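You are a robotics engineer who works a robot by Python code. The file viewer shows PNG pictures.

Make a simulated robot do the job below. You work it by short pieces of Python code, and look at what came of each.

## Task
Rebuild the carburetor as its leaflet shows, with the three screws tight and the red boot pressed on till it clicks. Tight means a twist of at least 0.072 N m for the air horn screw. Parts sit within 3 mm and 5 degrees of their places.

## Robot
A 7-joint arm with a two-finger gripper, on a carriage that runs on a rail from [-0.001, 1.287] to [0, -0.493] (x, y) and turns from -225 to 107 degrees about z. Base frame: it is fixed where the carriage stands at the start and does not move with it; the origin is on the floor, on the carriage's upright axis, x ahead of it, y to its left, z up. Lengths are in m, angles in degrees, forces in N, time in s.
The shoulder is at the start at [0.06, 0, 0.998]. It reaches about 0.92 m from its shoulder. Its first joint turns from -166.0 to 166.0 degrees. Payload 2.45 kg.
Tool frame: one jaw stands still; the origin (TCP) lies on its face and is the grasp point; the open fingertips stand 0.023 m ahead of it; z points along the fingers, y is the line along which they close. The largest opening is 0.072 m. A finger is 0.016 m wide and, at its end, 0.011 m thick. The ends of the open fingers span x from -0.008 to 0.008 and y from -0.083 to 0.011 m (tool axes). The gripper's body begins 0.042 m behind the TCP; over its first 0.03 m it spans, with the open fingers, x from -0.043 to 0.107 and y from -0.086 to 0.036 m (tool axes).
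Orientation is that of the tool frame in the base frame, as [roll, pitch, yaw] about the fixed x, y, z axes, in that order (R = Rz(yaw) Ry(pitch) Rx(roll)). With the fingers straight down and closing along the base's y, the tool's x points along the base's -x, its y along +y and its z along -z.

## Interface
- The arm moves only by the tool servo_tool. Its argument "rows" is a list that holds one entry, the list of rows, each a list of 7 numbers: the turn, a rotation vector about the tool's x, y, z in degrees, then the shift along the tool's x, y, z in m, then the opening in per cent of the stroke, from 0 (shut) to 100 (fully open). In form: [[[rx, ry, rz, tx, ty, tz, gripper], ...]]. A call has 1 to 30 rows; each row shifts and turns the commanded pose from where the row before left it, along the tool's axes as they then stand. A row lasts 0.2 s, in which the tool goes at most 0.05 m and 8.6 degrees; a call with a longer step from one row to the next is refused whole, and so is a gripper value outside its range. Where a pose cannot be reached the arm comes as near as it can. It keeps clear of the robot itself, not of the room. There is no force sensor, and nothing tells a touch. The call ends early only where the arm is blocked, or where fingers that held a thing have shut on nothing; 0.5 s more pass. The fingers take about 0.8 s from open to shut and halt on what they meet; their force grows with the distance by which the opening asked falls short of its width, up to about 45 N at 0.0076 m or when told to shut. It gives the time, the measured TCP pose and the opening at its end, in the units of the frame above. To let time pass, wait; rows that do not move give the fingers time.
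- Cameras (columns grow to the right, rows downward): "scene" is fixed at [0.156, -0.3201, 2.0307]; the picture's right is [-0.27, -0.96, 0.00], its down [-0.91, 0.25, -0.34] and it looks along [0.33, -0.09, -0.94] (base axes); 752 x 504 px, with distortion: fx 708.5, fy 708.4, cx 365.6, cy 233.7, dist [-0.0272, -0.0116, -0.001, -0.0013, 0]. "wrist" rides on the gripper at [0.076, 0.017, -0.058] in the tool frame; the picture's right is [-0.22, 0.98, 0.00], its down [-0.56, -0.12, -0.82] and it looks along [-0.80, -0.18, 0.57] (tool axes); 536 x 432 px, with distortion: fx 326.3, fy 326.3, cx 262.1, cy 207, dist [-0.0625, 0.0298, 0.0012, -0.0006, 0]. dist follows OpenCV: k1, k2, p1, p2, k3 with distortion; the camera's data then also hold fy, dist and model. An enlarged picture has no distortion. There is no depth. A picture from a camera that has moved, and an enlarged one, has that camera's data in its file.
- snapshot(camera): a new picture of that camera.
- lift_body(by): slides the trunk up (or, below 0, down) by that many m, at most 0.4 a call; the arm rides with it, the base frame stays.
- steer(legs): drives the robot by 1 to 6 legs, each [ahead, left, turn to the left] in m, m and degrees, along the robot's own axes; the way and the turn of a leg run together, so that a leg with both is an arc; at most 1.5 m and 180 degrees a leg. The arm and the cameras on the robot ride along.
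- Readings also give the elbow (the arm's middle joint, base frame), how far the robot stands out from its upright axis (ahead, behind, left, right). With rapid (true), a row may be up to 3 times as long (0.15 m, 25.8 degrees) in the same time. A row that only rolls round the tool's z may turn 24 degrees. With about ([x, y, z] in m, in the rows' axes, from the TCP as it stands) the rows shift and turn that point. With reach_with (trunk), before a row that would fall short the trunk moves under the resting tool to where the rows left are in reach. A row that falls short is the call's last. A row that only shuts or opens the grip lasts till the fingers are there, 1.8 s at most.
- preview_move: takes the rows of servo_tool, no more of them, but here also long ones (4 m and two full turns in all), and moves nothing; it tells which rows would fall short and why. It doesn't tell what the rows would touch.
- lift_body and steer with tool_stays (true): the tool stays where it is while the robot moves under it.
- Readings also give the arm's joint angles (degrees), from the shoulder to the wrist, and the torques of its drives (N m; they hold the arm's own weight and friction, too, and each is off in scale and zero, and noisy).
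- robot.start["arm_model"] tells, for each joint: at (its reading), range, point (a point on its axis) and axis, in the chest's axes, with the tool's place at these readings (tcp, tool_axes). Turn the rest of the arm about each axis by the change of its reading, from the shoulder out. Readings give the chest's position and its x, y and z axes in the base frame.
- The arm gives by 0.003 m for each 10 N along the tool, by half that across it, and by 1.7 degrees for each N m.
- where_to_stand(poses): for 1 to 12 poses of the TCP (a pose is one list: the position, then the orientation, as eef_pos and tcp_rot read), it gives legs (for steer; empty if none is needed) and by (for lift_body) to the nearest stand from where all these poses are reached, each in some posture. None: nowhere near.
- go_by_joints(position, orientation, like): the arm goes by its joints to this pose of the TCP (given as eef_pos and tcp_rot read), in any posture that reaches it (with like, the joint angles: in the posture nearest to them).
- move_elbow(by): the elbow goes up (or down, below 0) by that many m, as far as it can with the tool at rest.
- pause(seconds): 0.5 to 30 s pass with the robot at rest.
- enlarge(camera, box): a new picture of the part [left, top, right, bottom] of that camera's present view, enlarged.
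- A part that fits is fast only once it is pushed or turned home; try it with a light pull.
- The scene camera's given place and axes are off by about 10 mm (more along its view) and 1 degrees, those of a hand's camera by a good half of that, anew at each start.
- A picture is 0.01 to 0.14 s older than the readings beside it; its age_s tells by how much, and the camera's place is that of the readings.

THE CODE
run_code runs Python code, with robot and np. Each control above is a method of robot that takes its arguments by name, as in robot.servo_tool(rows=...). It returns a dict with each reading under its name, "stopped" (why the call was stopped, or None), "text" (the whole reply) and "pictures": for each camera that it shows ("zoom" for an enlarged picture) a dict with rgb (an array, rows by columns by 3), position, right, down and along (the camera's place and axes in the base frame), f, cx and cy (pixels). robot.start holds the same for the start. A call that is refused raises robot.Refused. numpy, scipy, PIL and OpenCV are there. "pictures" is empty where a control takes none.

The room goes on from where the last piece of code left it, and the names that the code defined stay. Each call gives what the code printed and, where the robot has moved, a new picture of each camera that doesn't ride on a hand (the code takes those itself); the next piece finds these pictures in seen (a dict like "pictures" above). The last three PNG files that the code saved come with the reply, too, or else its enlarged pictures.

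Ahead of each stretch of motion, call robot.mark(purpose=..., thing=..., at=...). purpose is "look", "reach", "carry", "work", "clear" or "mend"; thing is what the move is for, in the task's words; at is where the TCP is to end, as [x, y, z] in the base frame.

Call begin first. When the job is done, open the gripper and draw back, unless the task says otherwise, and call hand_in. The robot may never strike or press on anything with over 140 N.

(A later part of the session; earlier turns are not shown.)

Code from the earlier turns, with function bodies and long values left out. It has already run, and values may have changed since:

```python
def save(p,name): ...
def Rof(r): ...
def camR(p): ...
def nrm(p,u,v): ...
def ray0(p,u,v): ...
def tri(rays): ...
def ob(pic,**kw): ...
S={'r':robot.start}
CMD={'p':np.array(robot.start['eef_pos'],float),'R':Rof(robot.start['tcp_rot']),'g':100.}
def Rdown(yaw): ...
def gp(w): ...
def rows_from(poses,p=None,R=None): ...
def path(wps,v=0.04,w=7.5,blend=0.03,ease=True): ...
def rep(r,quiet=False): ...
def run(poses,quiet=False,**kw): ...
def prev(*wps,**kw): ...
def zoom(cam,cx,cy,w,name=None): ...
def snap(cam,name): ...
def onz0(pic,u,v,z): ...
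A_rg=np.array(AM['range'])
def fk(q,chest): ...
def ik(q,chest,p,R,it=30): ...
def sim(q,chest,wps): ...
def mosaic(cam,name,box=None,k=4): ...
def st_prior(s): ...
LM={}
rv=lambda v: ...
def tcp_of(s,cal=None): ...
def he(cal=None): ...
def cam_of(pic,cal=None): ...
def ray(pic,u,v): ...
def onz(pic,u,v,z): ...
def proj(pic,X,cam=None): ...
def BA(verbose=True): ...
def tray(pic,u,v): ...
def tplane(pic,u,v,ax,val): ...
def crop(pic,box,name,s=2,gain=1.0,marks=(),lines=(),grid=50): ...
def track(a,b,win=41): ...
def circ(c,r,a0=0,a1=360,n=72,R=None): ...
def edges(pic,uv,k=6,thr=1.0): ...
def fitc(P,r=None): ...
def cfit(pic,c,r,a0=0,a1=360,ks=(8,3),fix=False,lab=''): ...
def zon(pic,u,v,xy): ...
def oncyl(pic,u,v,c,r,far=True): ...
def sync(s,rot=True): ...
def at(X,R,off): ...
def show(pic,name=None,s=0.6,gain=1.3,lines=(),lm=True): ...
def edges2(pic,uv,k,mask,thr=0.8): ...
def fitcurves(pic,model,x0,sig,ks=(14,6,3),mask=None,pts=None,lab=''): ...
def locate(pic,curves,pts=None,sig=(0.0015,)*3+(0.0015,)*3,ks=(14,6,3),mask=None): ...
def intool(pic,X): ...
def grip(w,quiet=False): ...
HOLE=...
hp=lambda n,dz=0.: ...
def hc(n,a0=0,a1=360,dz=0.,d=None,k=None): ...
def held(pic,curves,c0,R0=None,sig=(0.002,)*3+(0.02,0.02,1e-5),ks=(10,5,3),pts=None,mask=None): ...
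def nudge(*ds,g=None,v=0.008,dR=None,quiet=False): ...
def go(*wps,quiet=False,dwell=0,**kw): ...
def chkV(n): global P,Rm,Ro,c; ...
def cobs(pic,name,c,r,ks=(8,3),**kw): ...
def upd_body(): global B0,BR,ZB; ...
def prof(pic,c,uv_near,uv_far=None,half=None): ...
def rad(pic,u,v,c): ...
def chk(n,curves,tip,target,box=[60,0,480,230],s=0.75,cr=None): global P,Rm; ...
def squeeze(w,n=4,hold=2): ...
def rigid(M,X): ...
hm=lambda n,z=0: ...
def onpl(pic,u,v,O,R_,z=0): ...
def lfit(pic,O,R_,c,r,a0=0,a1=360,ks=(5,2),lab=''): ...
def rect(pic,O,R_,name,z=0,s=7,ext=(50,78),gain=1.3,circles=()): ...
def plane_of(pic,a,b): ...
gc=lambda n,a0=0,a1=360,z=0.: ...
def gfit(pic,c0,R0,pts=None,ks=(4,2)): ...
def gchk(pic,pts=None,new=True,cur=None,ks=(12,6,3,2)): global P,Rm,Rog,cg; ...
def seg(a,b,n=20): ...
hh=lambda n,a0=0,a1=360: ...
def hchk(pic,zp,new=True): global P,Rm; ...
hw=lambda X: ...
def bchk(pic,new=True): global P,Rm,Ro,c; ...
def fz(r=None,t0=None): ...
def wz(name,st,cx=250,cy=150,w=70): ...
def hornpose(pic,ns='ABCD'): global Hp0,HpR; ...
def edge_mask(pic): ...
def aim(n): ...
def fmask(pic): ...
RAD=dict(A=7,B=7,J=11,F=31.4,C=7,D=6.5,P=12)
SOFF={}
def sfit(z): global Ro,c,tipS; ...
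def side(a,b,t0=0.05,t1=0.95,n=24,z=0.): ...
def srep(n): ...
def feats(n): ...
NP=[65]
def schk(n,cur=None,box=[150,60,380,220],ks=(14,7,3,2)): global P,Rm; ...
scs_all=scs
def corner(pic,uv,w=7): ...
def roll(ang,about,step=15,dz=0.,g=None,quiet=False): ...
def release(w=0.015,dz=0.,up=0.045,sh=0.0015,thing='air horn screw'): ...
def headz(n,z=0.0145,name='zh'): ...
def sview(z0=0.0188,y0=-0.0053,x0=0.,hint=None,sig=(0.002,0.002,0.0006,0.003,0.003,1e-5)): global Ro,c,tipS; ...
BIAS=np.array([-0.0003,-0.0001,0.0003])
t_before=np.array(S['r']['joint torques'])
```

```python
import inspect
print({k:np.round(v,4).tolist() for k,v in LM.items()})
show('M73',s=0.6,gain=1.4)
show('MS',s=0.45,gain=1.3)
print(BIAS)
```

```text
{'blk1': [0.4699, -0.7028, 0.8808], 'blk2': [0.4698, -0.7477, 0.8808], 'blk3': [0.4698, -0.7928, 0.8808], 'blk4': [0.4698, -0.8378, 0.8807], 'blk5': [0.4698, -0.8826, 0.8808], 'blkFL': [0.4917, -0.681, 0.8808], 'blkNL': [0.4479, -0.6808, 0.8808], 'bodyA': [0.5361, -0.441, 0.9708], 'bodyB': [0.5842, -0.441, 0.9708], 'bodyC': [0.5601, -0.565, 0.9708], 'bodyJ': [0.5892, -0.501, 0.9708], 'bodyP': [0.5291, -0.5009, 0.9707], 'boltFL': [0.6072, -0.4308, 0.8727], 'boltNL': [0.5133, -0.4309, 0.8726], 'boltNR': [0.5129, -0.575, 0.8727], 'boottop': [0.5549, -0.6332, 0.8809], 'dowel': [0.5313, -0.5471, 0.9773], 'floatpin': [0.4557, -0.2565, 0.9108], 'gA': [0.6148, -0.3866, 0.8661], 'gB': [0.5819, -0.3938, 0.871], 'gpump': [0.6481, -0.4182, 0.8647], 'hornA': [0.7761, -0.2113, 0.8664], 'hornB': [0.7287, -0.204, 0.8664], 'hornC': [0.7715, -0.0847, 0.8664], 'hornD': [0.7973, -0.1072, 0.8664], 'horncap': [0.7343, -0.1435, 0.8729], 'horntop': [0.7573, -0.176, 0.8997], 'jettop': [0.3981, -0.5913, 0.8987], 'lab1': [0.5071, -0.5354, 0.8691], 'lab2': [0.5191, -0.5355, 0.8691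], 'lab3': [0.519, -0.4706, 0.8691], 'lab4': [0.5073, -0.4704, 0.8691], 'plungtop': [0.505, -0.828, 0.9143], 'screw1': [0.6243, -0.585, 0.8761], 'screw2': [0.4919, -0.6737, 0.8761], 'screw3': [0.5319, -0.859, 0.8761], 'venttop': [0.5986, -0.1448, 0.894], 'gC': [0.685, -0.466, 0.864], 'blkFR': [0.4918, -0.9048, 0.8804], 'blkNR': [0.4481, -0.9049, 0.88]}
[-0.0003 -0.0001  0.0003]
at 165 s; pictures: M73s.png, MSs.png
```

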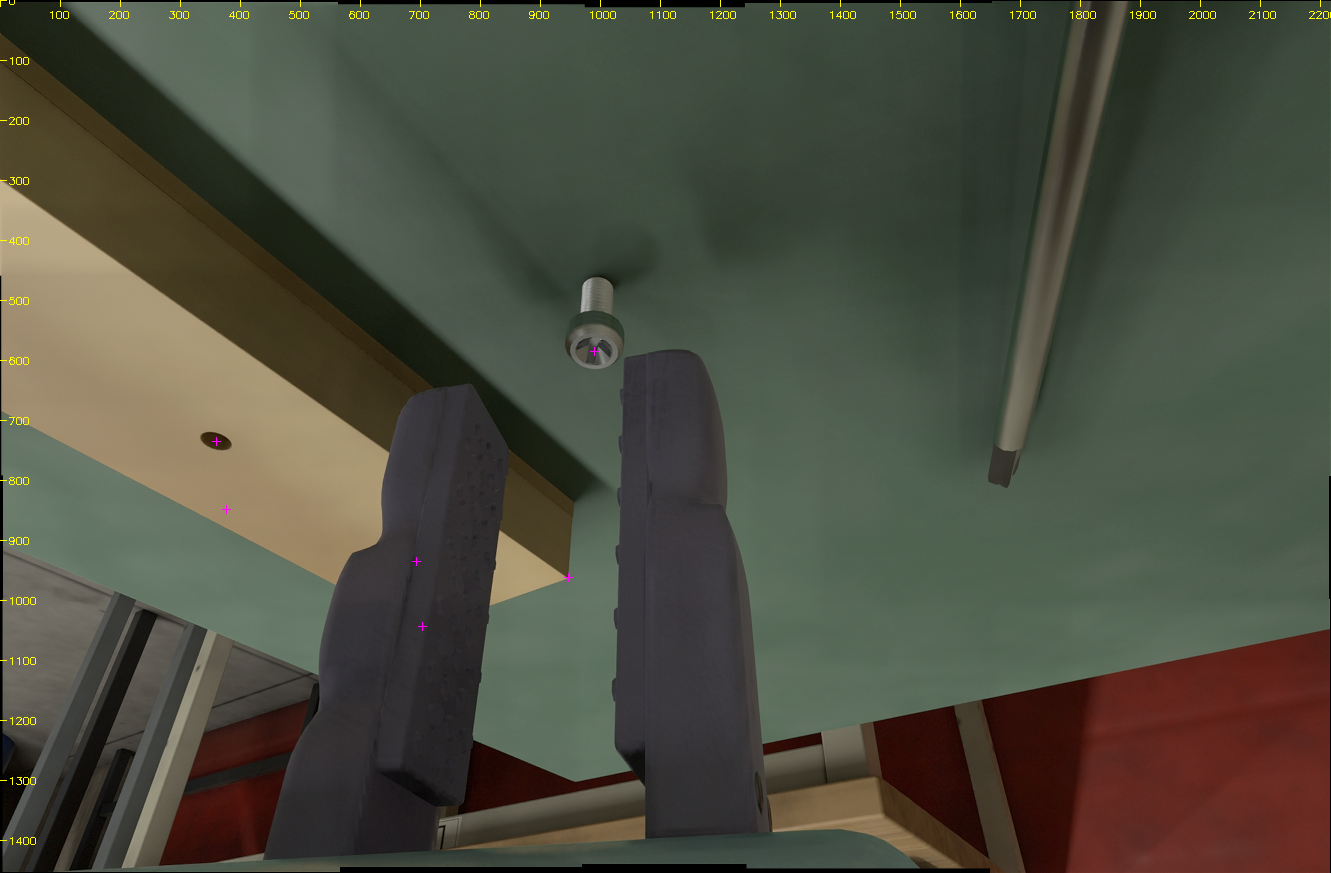

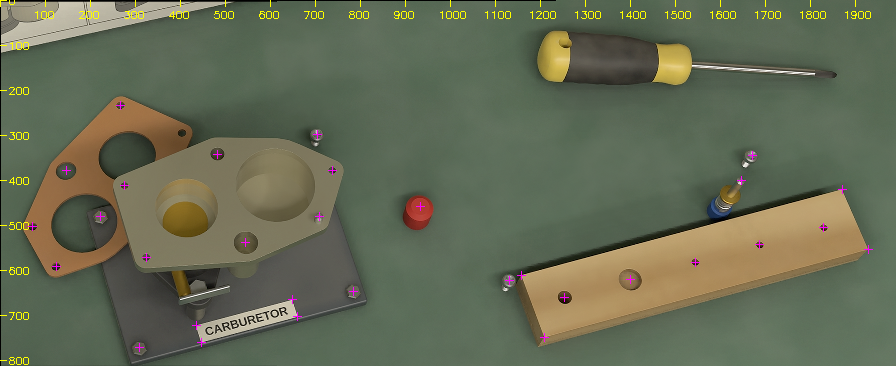

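```python
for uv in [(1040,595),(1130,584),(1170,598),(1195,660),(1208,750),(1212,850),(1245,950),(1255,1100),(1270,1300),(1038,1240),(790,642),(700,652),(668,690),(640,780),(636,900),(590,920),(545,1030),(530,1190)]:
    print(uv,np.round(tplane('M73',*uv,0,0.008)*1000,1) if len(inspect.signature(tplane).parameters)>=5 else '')
print(A_rg)
```

```text
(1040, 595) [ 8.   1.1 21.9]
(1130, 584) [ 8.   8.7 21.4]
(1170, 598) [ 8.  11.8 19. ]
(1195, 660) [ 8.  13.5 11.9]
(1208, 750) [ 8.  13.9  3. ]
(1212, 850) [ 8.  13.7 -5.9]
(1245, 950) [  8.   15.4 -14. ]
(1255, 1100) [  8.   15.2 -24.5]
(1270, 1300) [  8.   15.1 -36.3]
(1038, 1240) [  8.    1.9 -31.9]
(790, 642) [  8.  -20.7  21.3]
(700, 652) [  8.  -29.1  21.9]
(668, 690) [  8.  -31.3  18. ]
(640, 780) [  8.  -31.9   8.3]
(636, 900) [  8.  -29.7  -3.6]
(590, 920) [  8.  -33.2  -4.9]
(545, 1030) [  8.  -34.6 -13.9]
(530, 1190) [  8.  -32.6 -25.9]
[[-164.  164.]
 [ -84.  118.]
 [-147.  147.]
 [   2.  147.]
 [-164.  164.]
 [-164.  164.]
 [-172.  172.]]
at 165 s; pictures: none, as the robot has not moved
```

```python
Rs2=Rdown(268)
hov=at(LM['screw2'],Rs2,[0.0035,-0.0062,0.0345])
print(hov)
q=sim(S['r']['joint angles'],S['r']['chest position'],[([0.586,-0.445,1.065],Rdown(30)),([0.55,-0.55,1.07],Rdown(140)),([hov[0],hov[1],1.03],Rdown(250)),([hov[0],hov[1],0.96],Rs2),(hov,Rs2),([hov[0],hov[1],1.05],Rdown(250)),([0.536,-0.441,1.06],Rdown(147))])
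```

```text
[ 0.4858 -0.67    0.9106]
[ 0.586 -0.445  1.065] [ -9.  30. -28.  86.  -8.  80. 106.] err 0.0000 elbow [ 0.29  -0.34   1.335]
[ 0.55 -0.55  1.07] [ 19.  26.  -3.  87. -21.  79.  -5.] err 0.0000 elbow [ 0.261 -0.43   1.346]
[ 0.486 -0.67   1.03 ] [  49.   29.   18.   91.  -30.   72. -118.] err 0.0000 elbow [ 0.221 -0.524  1.335]
[ 0.486 -0.67   0.96 ] [  51.   34.   22.   97.  -32.   61. -128.] err 0.0000 elbow [ 0.235 -0.551  1.313]
[ 0.486 -0.67   0.911] [  50.   39.   20.   99.  -32.   53. -123.] err 0.0000 elbow [ 0.251 -0.566  1.293]
[ 0.486 -0.67   1.05 ] [  49.   28.   18.   89.  -31.   76. -119.] err 0.0000 elbow [ 0.217 -0.519  1.339]
[ 0.536 -0.441  1.06 ] [ 12.  21.   2.  98. -21.  72.   4.] err 0.0000 elbow [ 0.237 -0.394  1.364]
at 165 s; pictures: none, as the robot has not moved
```

```python
robot.mark(purpose='clear',thing='air horn screw',at=(CMD['p']+[0,0,0.05]).tolist())
p=CMD['p']+[0,0,-0.0008];R_=CMD['R'];s=R_@[0,0.0015,0];g=gp(0.015)
run([(p,R_,g),(p,R_,g),(p,R_,g),(p+s*0.5+[0,0,0.0005],R_,g),(p+s+[0,0,0.002],R_,g),(p+s+[0,0,0.008],R_,g),(p+s+[0,0,0.024],R_,g),(p+s+[0,0,0.042],R_,g),(p+s+[0,0,0.05],R_,g)])
NP[0]+=1;mosaic('wrist','M%d'%NP[0]);show('M%d'%NP[0],s=0.6,lm=False);print(NP)
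```

```text
t 167.5 pos [0.5868, -0.443, 1.0552] rot [-180.0, -0.1, 30.1] open 0.0155 | err mm [0.5 2.6 0.1] deg [ 0.05 -0.09  0.1 ] stopped None
   q [-9.3, 30.0, -27.8, 87.0, -7.5, 78.7, 106.3] tau [1.52, -20.63, -2.31, -7.25, 0.33, -0.04, 0.05] chest [0.0, -0.3588, 0.9984]
[83]
at 168 s; pictures: scene, M83s.png
```

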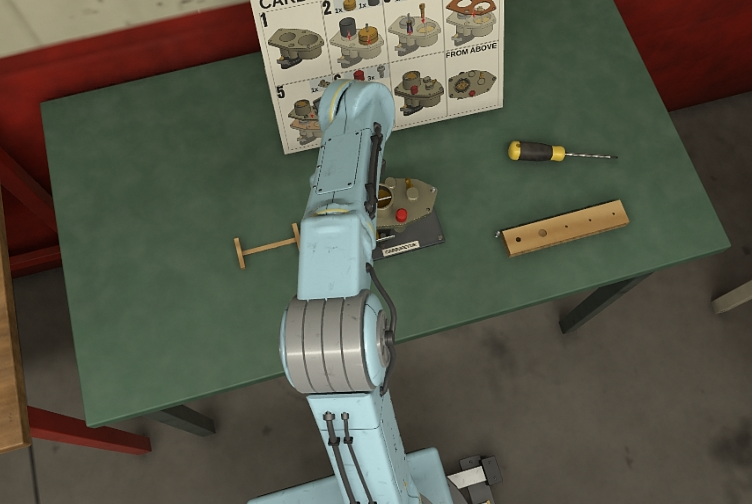

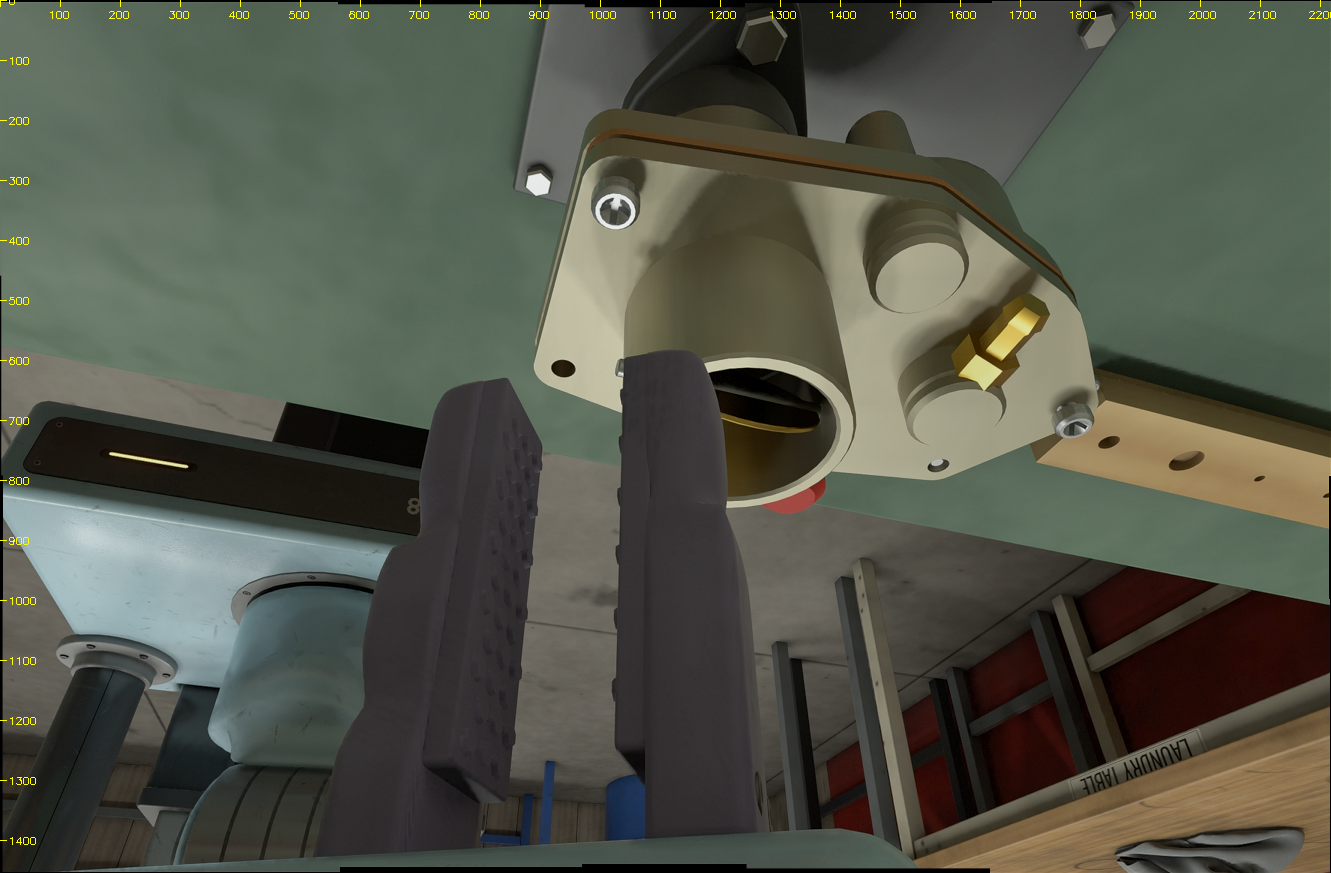

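```python
wz('y83B','M83',249,79,40);wz('y83C','M83',436,170,40)
robot.mark(purpose='reach',thing='air horn screw',at=at(LM['screw2'],Rs2,[0.0035,-0.005,0.0185]).tolist())
g=gp(0.020)
go(([0.55,-0.55,1.062],Rdown(140),g),([hov[0]+0.004,hov[1]+0.005,1.03],Rdown(240),g),([hov[0],hov[1],0.96],Rs2,g),(hov+[0,0,0.002],Rs2,g),w=8.3)
NP[0]+=1;mosaic('wrist','M%d'%NP[0]);show('M%d'%NP[0],s=0.6,lm=True);print(NP)
show('y83B',s=1,lm=False,gain=1.2)
```

```text
t 174.0 pos [0.4858, -0.6687, 0.9461] rot [179.7, -0.2, -91.8] open 0.0184 | err mm [-0.1  1.2  0.1] deg [-0.19  0.31  0.2 ] stopped None
   q [51.1, 35.6, 22.3, 97.5, -32.8, 59.0, -125.7] tau [0.97, -22.08, 2.47, -6.76, 0.37, -0.36, 0.1] chest [0.0, -0.3587, 0.9985]
t 174.8 pos [0.4855, -0.6673, 0.9141] rot [179.7, -0.1, -92.0] open 0.0184 | err mm [-0.3  2.7  1.5] deg [-0.09  0.3  -0.  ] stopped None
   q [50.4, 38.4, 21.3, 98.9, -32.9, 54.1, -122.8] tau [0.91, -22.95, 2.09, -6.18, 0.34, -0.27, 0.12] chest [0.0, -0.3587, 0.9985]
[84]
at 175 s; pictures: scene, y83C.png, M84s.png, y83Bs.png
```

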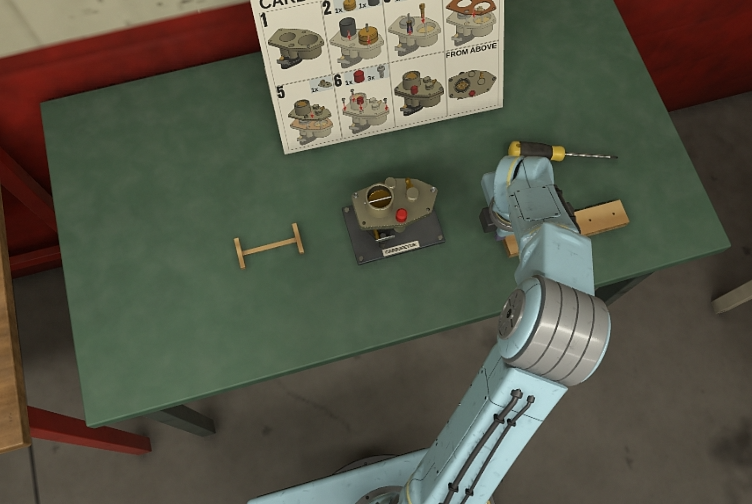

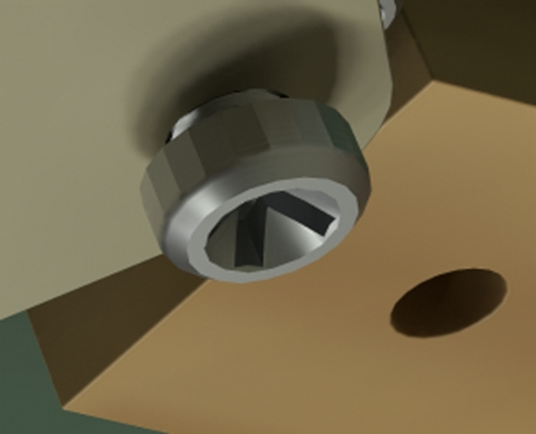

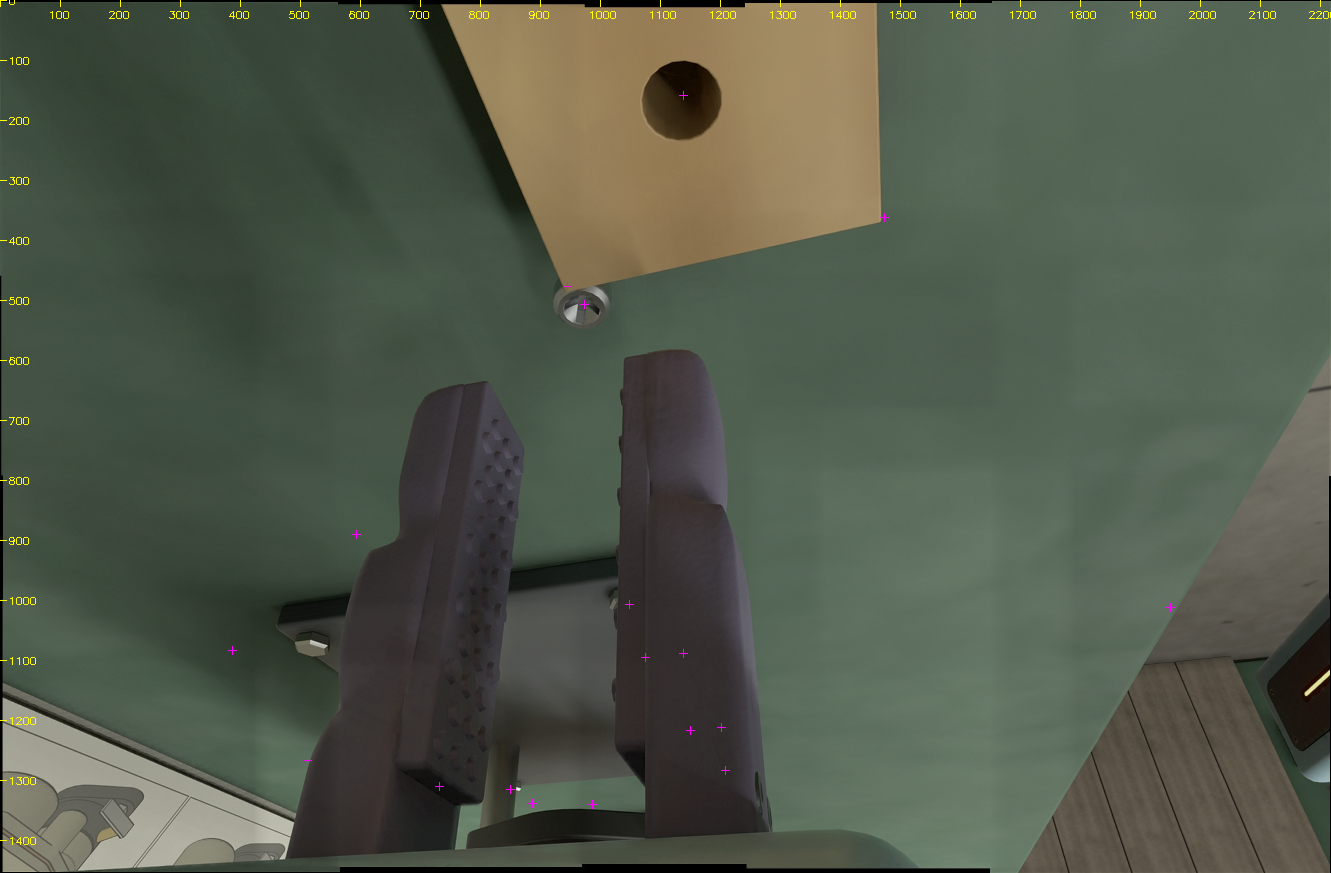

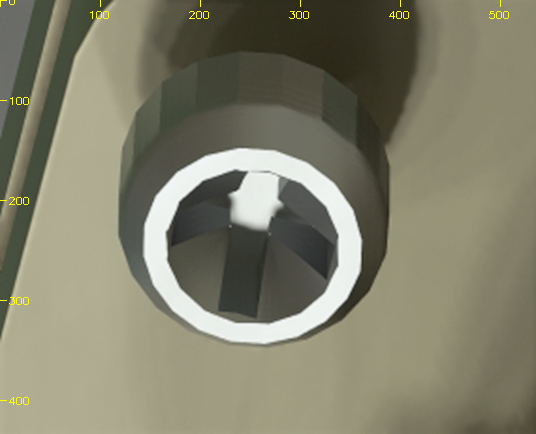

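```python
pic='M84'
zt=0.8808
cur=[circ(LM['blk1'],0.00445,n=36),seg(LM['blkFL'],LM['blkNL'],24)[3:-1],seg(LM['blkFL'],LM['blkFR'],200)[1:26],seg(LM['blkNL'],LM['blkNR'],200)[1:22]]
P,Rm=locate(pic,cur,sig=(0.002,)*3+(0.0015,)*3)
wz('y84',pic,234,121,40)
cS,rS=cfit('y84',LM['screw2'],0.0029,ks=(12,5,3),lab='screw2')
print('screw in tool',intool(pic,cS)*1000,'corner',intool(pic,LM['blkFL'])*1000,intool(pic,LM['blkNL'])*1000)
show('y84',s=1.3,lm=False,lines=[proj('y84',circ(cS,0.0029)),proj('y84',circ(cS-[0,0,0.0014],0.00455))])
mosaic('scene','MS2',[330,120,640,280]);show('MS2',s=1,lm=False)
```

```text
locate fit [(34, 0.68), (20, 0.31), (25, 0.16), (21, 0.15)] sd [0.06 0.07 0.08 1.38 1.43 1.2 ]
  TCP [ 485.65 -668.49  913.45] [179.65  -0.08 -91.97] vs reading [-0.44 -0.38 -0.5 ] [ 0.01  0.05 -0.01] vs cmd [-0.17  1.46  0.88]
screw2 y84 [ 491.9  -673.52  876.07] D 5.75 n 68 res 0.018
screw in tool [ 4.7666 -6.6449 37.345 ] corner [12.2862 -6.6459 32.6352] [13.6053 37.1118 32.8958]
at 175 s; pictures: y84.png, y84s.png, MS2s.png
```

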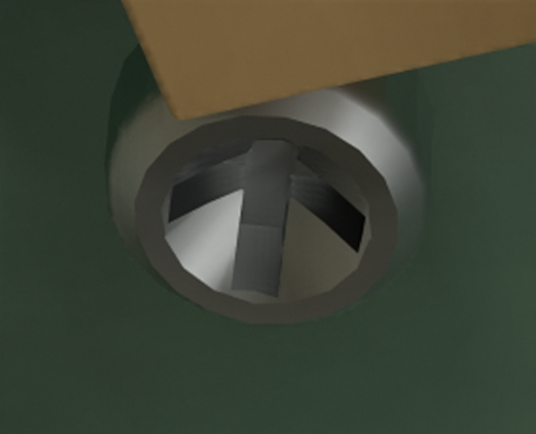

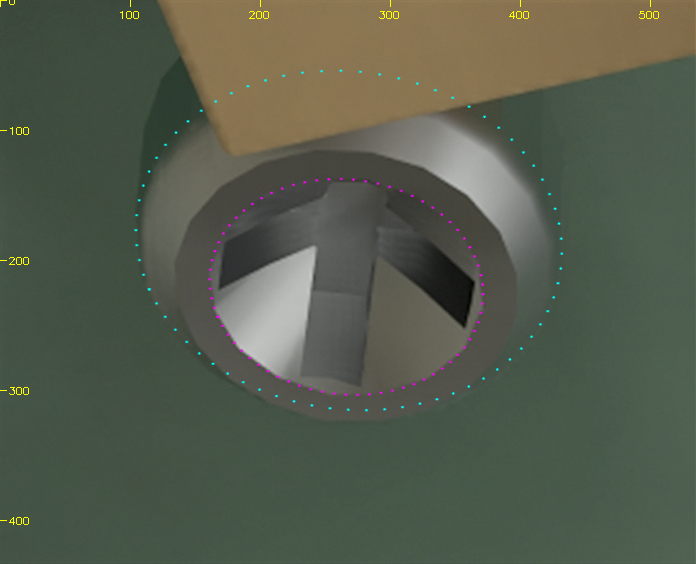

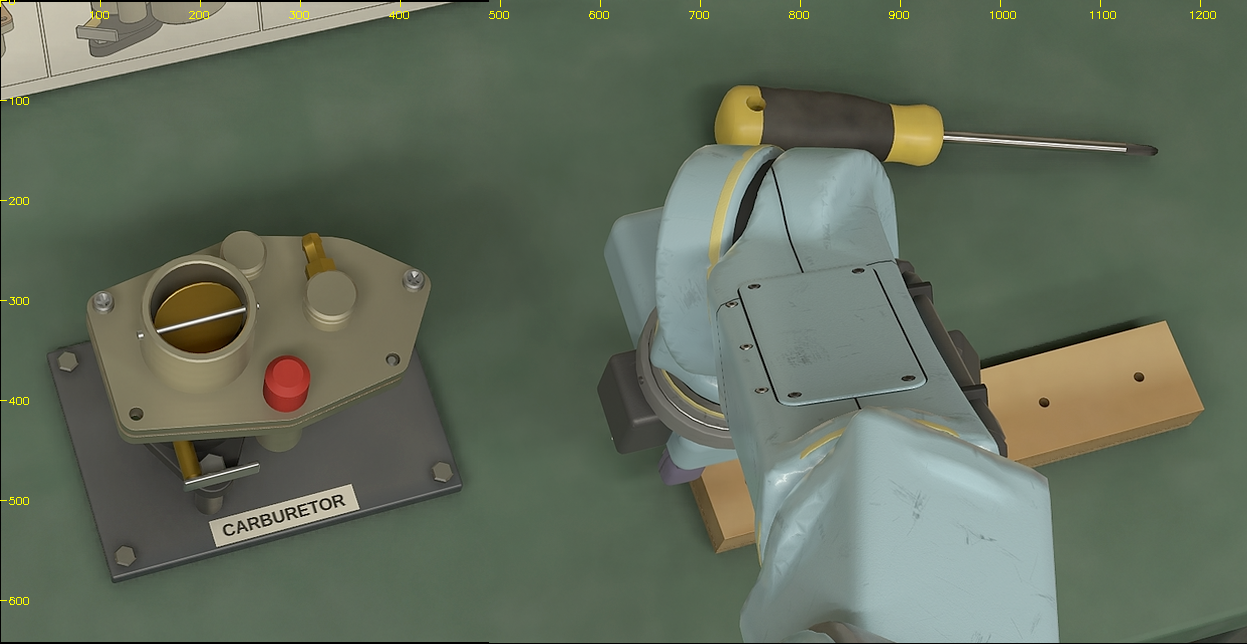

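```python
nudge([0.2,-1.3,-9],[0.2,-0.1,-9.8])
NP[0]+=1;pic='M%d'%NP[0];mosaic('wrist',pic,[150,10,400,190]);z='y%d'%NP[0];wz(z,pic,240,152,50)
cur=[circ(LM['blk1'],0.00445,n=36),seg(LM['blkFL'],LM['blkNL'],24)[10:-1],seg(LM['blkFL'],LM['blkFR'],200)[1:26],seg(LM['blkNL'],LM['blkNR'],200)[1:22]]
P,Rm=locate(pic,cur,sig=(0.002,)*3+(0.0015,)*3)
cS,rS=cfit(z,LM['screw2'],0.0029,ks=(12,5,3),lab='screw2')
print('screw in tool',intool(pic,cS)*1000,'corner',intool(pic,LM['blkFL'])*1000)
show(z,s=1.3,lm=False,lines=[proj(z,circ(cS,0.0029))])
```

```text
t 175.9 pos [0.4866, -0.6704, 0.8934] rot [179.5, -0.1, -92.0] open 0.0184 | err mm [ 0.4  1.  -0.4] deg [-0.08  0.5  -0.  ] stopped None
   q [49.9, 40.3, 20.7, 99.3, -33.1, 51.5, -121.3] tau [0.8, -23.27, 2.31, -6.41, 0.23, -0.25, 0.06] chest [0.0002, -0.3588, 0.9985]
locate fit [(35, 0.63), (13, 0.22), (25, 0.16), (21, 0.16)] sd [0.04 0.05 0.06 1.33 1.37 1.17]
  TCP [ 486.49 -669.97  893.77] [179.55  -0.   -92.01] vs reading [-0.4   0.6   0.28] [0.   0.03 0.03] vs cmd [0.27 1.38 0.  ]
screw2 y85 [ 491.95 -673.44  876.07] D 5.77 n 64 res 0.021
screw in tool [ 3.2717 -5.7148 17.6574] corner [10.8683 -5.668  12.9379]
at 176 s; pictures: scene, y85.png, y85s.png
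```

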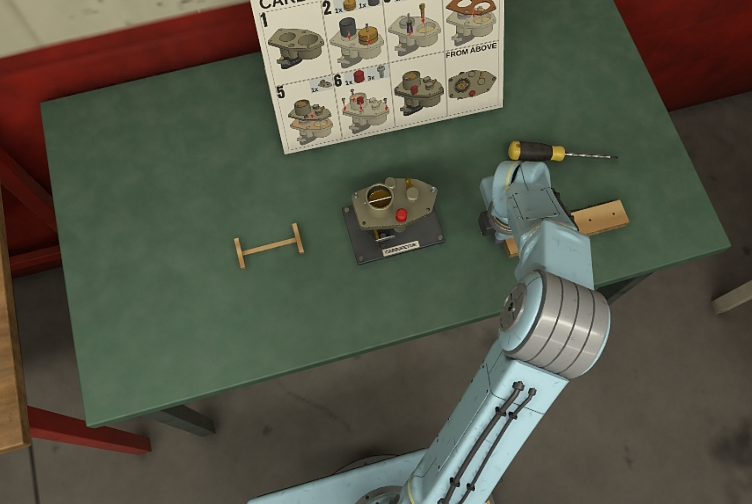

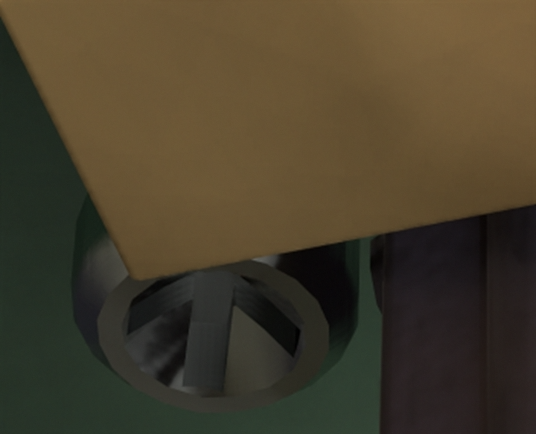

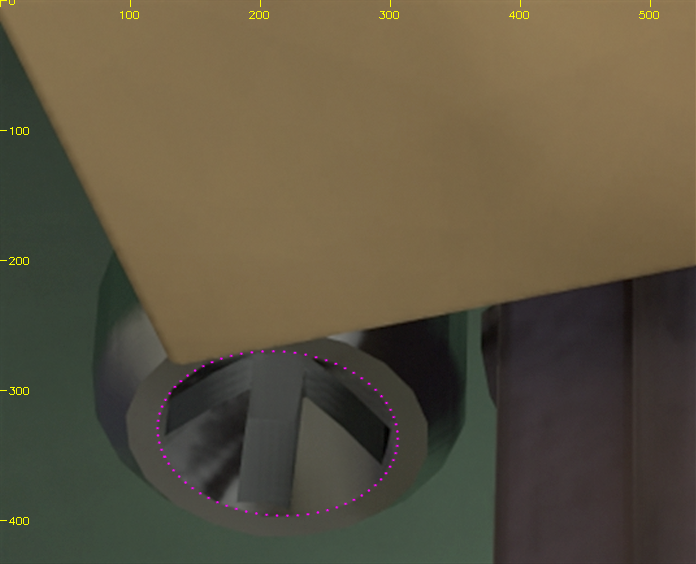

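```python
nudge([0.6,0,0.9])
squeeze(0.004,n=6)
NP[0]+=1;pic='M%d'%NP[0];mosaic('wrist',pic,[150,10,400,190]);z='y%d'%NP[0];wz(z,pic,240,152,50)
P,Rm=locate(pic,cur,sig=(0.002,)*3+(0.0015,)*3)
cS,rS=cfit(z,LM['screw2']-[0.001,0,0],0.0029,ks=(22,8,3),lab='screw2')
print('screw in tool',intool(pic,cS)*1000,'corner',intool(pic,LM['blkFL'])*1000)
show(z,s=1.3,lm=False,lines=[proj(z,circ(cS,0.0029))])
```

```text
t 176.5 pos [0.4879, -0.6704, 0.8979] rot [179.7, -0.3, -91.9] open 0.0184 | err mm [1.1 1.  3.2] deg [-0.29  0.31  0.1 ] stopped None
   q [50.0, 40.2, 20.7, 99.1, -33.1, 51.8, -121.5] tau [1.44, -23.24, 2.56, -6.73, 0.35, -0.19, 0.04] chest [0.0, -0.3587, 0.9985]
t 178.1 pos [0.4879, -0.6704, 0.898] rot [179.7, -0.3, -91.9] open 0.0083 | err mm [1.1 1.  3.3] deg [-0.29  0.31  0.1 ] stopped None
   q [50.0, 40.2, 20.7, 99.1, -33.1, 51.8, -121.5] tau [0.56, -23.1, 2.45, -6.5, 0.33, -0.2, 0.04] chest [0.0001, -0.3587, 0.9985]
locate fit [(33, 0.68), (13, 0.21), (25, 0.17), (21, 0.17)] sd [0.04 0.05 0.06 1.34 1.4  1.18]
  TCP [ 487.08 -670.33  895.73] [179.67  -0.06 -92.04] vs reading [-0.54  0.04 -1.37] [0.02 0.04 0.03] vs cmd [0.26 1.02 1.06]
screw2 y86 [ 490.92 -673.38  876.07] D 6.38 n 50 res 0.054
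screw in tool [ 2.8909 -4.0588 19.6414] corner [10.5185 -5.0572 14.9241]
at 178 s; pictures: scene, y86.png, y86s.png
```

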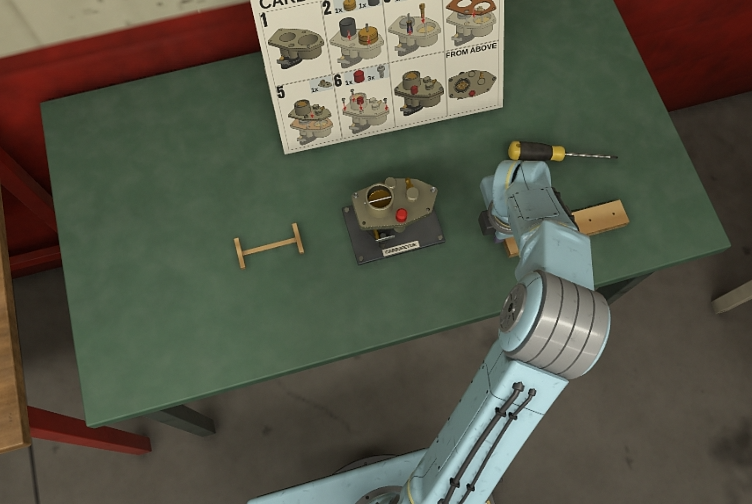

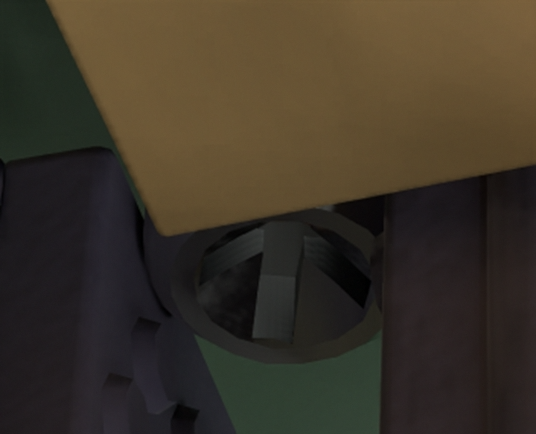

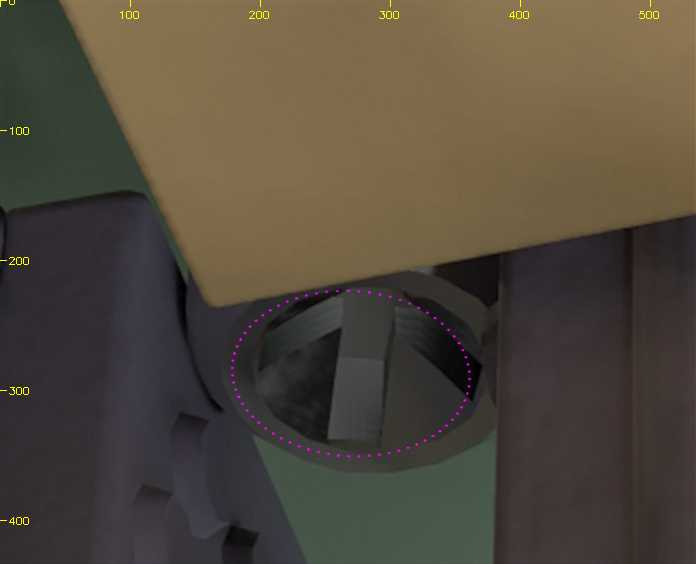

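```python
RA=Rdown(148)
tA=at(aim('A'),RA,[0.003,-0.0038,0.0346]);print(tA)
robot.mark(purpose='carry',thing='air horn screw',at=(tA-[0,0,0.008]).tolist())
p=CMD['p'].copy()
go((p+[0,0.001,0.04],Rs2,None),([0.487,-0.655,1.03],Rdown(245),None),([0.515,-0.52,1.065],Rdown(185),None),([tA[0],tA[1],1.062],RA,None),([tA[0],tA[1],1.045],RA,None),w=8.3,blend=0.025)
scs=scs_all
sview(z0=0.0196,y0=-0.0040,x0=0.003,sig=(0.002,0.002,0.0004,0.03,0.03,1e-5))
mosaic('wrist','M%d'%NP[0]);show('M%d'%NP[0],s=0.6,lm=False,lines=[proj('M%d'%NP[0],hw(hh('A')))]);print(NP)
```

```text
[ 0.541  -0.4392  1.013 ]
t 182.2 pos [0.5421, -0.4371, 1.0453] rot [-179.8, -0.1, 148.2] open 0.0083 | err mm [1.1 2.1 0.3] deg [-0.12  0.19  0.2 ] stopped None
   q [11.1, 22.3, 2.7, 98.3, -20.7, 70.0, 4.5] tau [1.76, -18.13, 0.18, -7.64, 0.21, -0.21, 0.0] chest [0.0001, -0.3588, 0.9985]
held fit [(25, 0.35), (22, 0.43), (22, 0.8), (17, 0.23)] sd [0.18 0.07 0.19 3.18 3.11 0.01]
  in tool [ 3.49 -3.34 19.04] tilt [0.44 0.33 0.  ]
[87]
at 182 s; pictures: scene, y87.png, y87s.png, M87s.png
```

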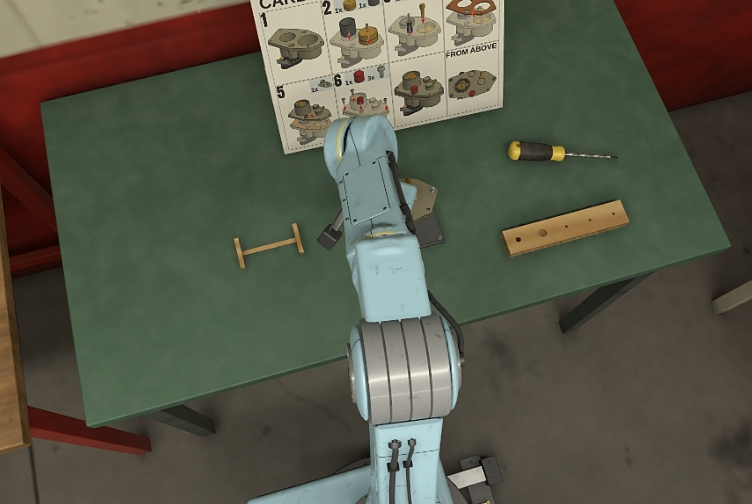

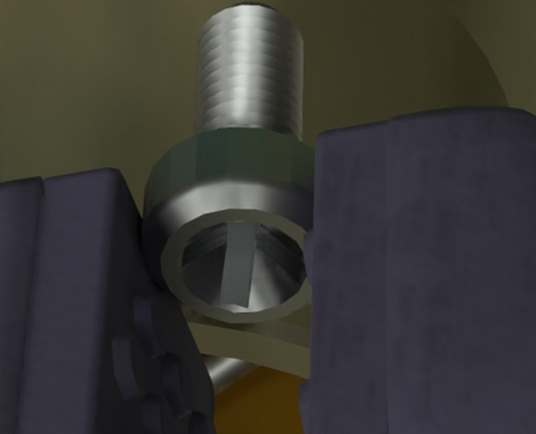

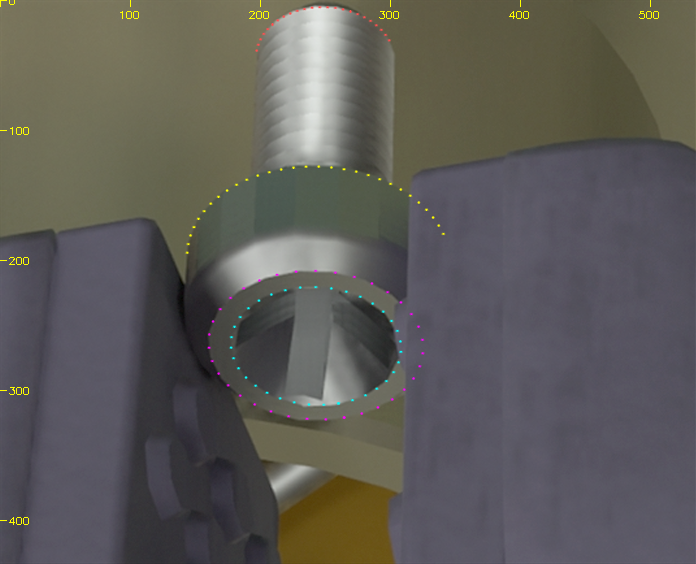

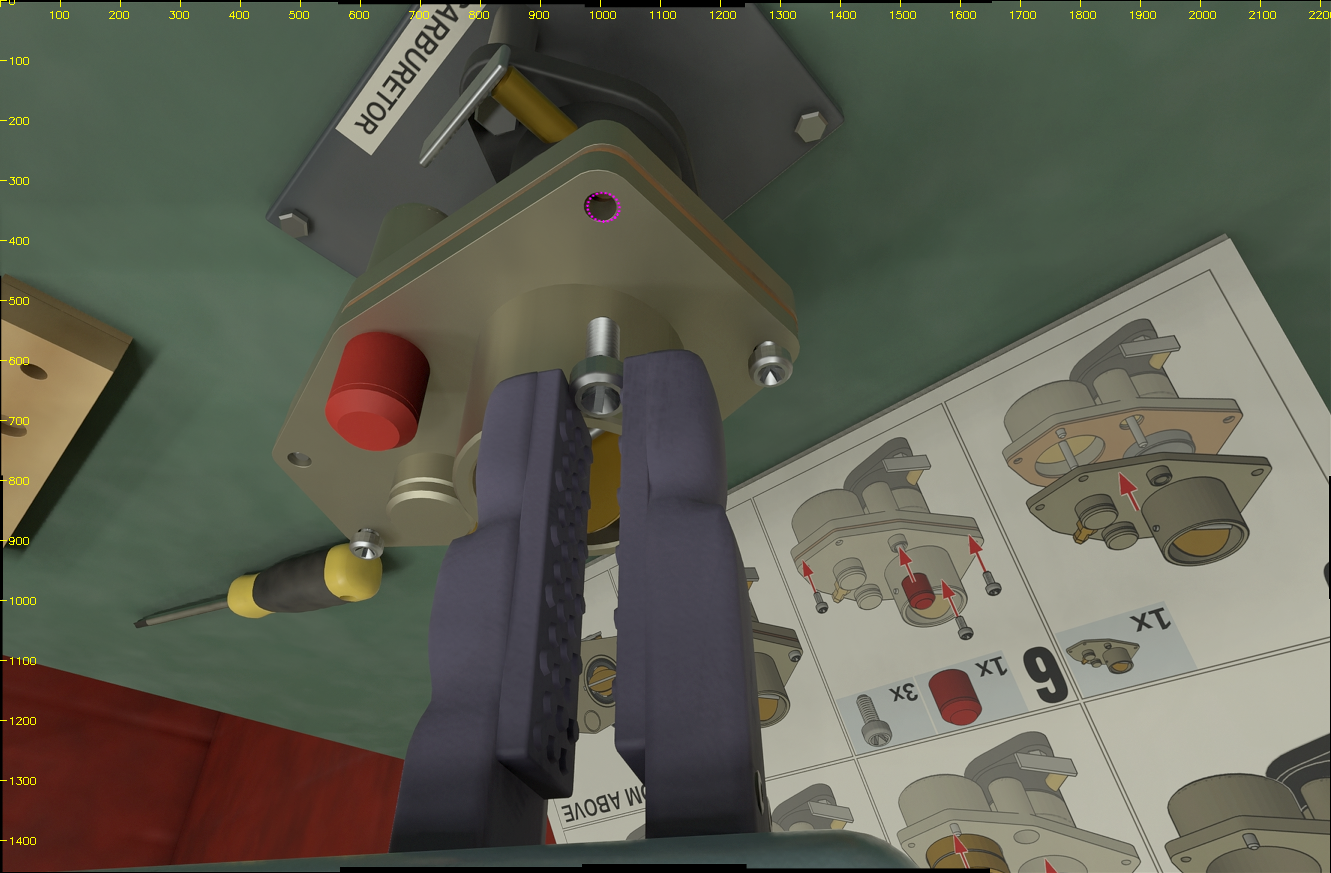

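```python
print(RAD,SOFF,HOLE)
hcw=[hw(hh('A')),hw(side('A','B',0.05,0.8)[0]),hw(side('P','A',0.15,0.95)[0]),hw(hh('D'))]
P,Rm=locate('M87',hcw,ks=(14,7,3,2),sig=(0.001,0.001,0.0008)+(0.001,)*3);e=srep('A');print(e)
crop('M87',[400,200,1400,820],'c87',1.3,1.3,lines=[proj('M87',c_) for c_ in hcw])
wz('y87d','M87',92,234,120)
```

```text
{'A': 7, 'B': 7, 'J': 11, 'F': 31.4, 'C': 7, 'D': 6.5, 'P': 12} {'AB': np.float64(-6.804117999195669e-05), 'BJ': np.float64(7.31574233959503e-05), 'JF': np.float64(-0.00015020612887093514), 'FC': np.float64(-0.00014877032454864105), 'CD': np.float64(-6.47484270197812e-17), 'DP': np.float64(7.044260694280187e-05), 'PA': np.float64(7.133037433351873e-05)} {'A': (-24, 60, 4.42), 'B': (24, 60, 4.42), 'C': (0, -64, 4.42), 'J': (29, 0, 8.42), 'P': (-31, 0, 14.41), 'V': (0, 28, 37.72), 'F': (0, -28, 47.68), 'D': (-29, -46, 5)}
locate fit [(24, 0.49), (24, 0.01), (24, 0.25), (24, 0.24)] sd [0.1  0.07 0.18 0.92 0.98 0.67]
  TCP [ 541.79 -437.36 1045.53] [-179.84   -0.02  148.  ] vs reading [ 0.5   0.14 -0.24] [ 0.03 -0.01 -0.06] vs cmd [0.78 1.89 0.53]
tip - horn hole [ 0.14  2.33 33.14] tip - body hole [ 0.69  2.49 40.74] axis [0.0107 0.0056 0.9999]
[ 0.4143  2.4118 33.1395]
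at 182 s; pictures: c87.png, y87d.png
```

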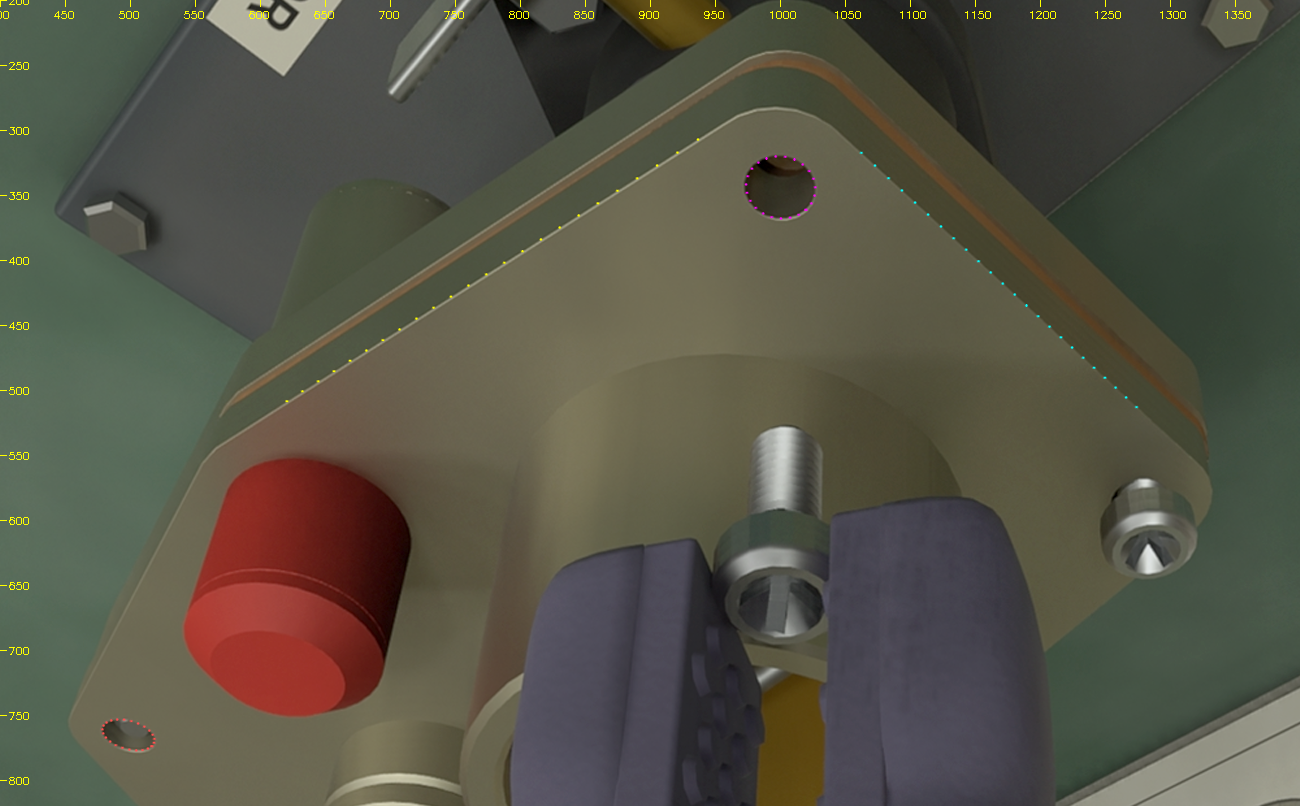

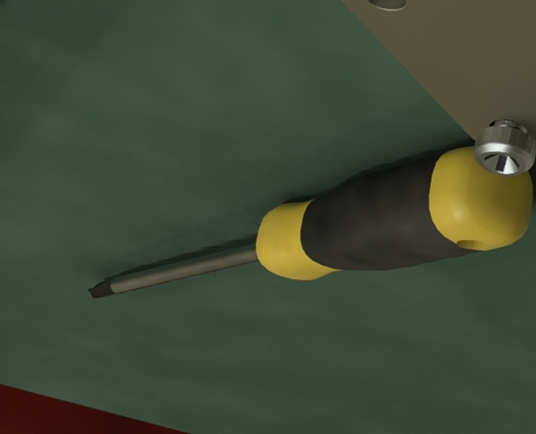

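```python
nudge([-0.3,-1.5,-17],[0,-0.2,-11],v=0.012)
hcw=[hw(hh('A',100,250)),hw(side('A','B',0.05,0.45)[0]),hw(side('P','A',0.35,0.95)[0]),hw(circ(hm('A'),0.007,95,180,n=12))]
e=schk('A',box=[130,60,380,220]);print(e);show('y%d'%NP[0],s=1.3,lm=False)
```

```text
t 183.2 pos [0.5416, -0.4391, 1.0178] rot [-179.8, -0.1, 148.2] open 0.0083 | err mm [0.9 1.8 0.8] deg [-0.12  0.19  0.2 ] stopped None
   q [11.3, 24.0, 2.6, 100.8, -19.1, 64.8, 5.9] tau [0.87, -19.34, 0.41, -7.13, 0.2, -0.12, 0.09] chest [0.0001, -0.3588, 0.9985]
locate fit [(24, 0.92), (24, 0.2), (24, 0.47), (11, 0.52)] sd [0.24 0.28 0.49 0.98 0.99 0.94]
  TCP [ 541.5  -439.59 1018.17] [-179.88   -0.03  148.16] vs reading [-0.26  0.51 -0.19] [ 0.02 -0.01 -0.05] vs cmd [0.79 1.36 1.17]
held fit [(25, 0.31), (23, 0.3), (21, 0.71), (23, 0.23)] sd [0.14 0.06 0.14 3.23 2.81 0.01]
  in tool [ 3.57 -3.32 18.98] tilt [ 0.03 -0.02 -0.  ]
tip - horn hole [-0.2   0.16  5.83] tip - body hole [ 0.36  0.32 13.43] axis [0.0104 0.0057 0.9999]
[0.0837 0.2415 5.8311]
at 183 s; pictures: scene, y88.png, M88s.png, y88s.png
```

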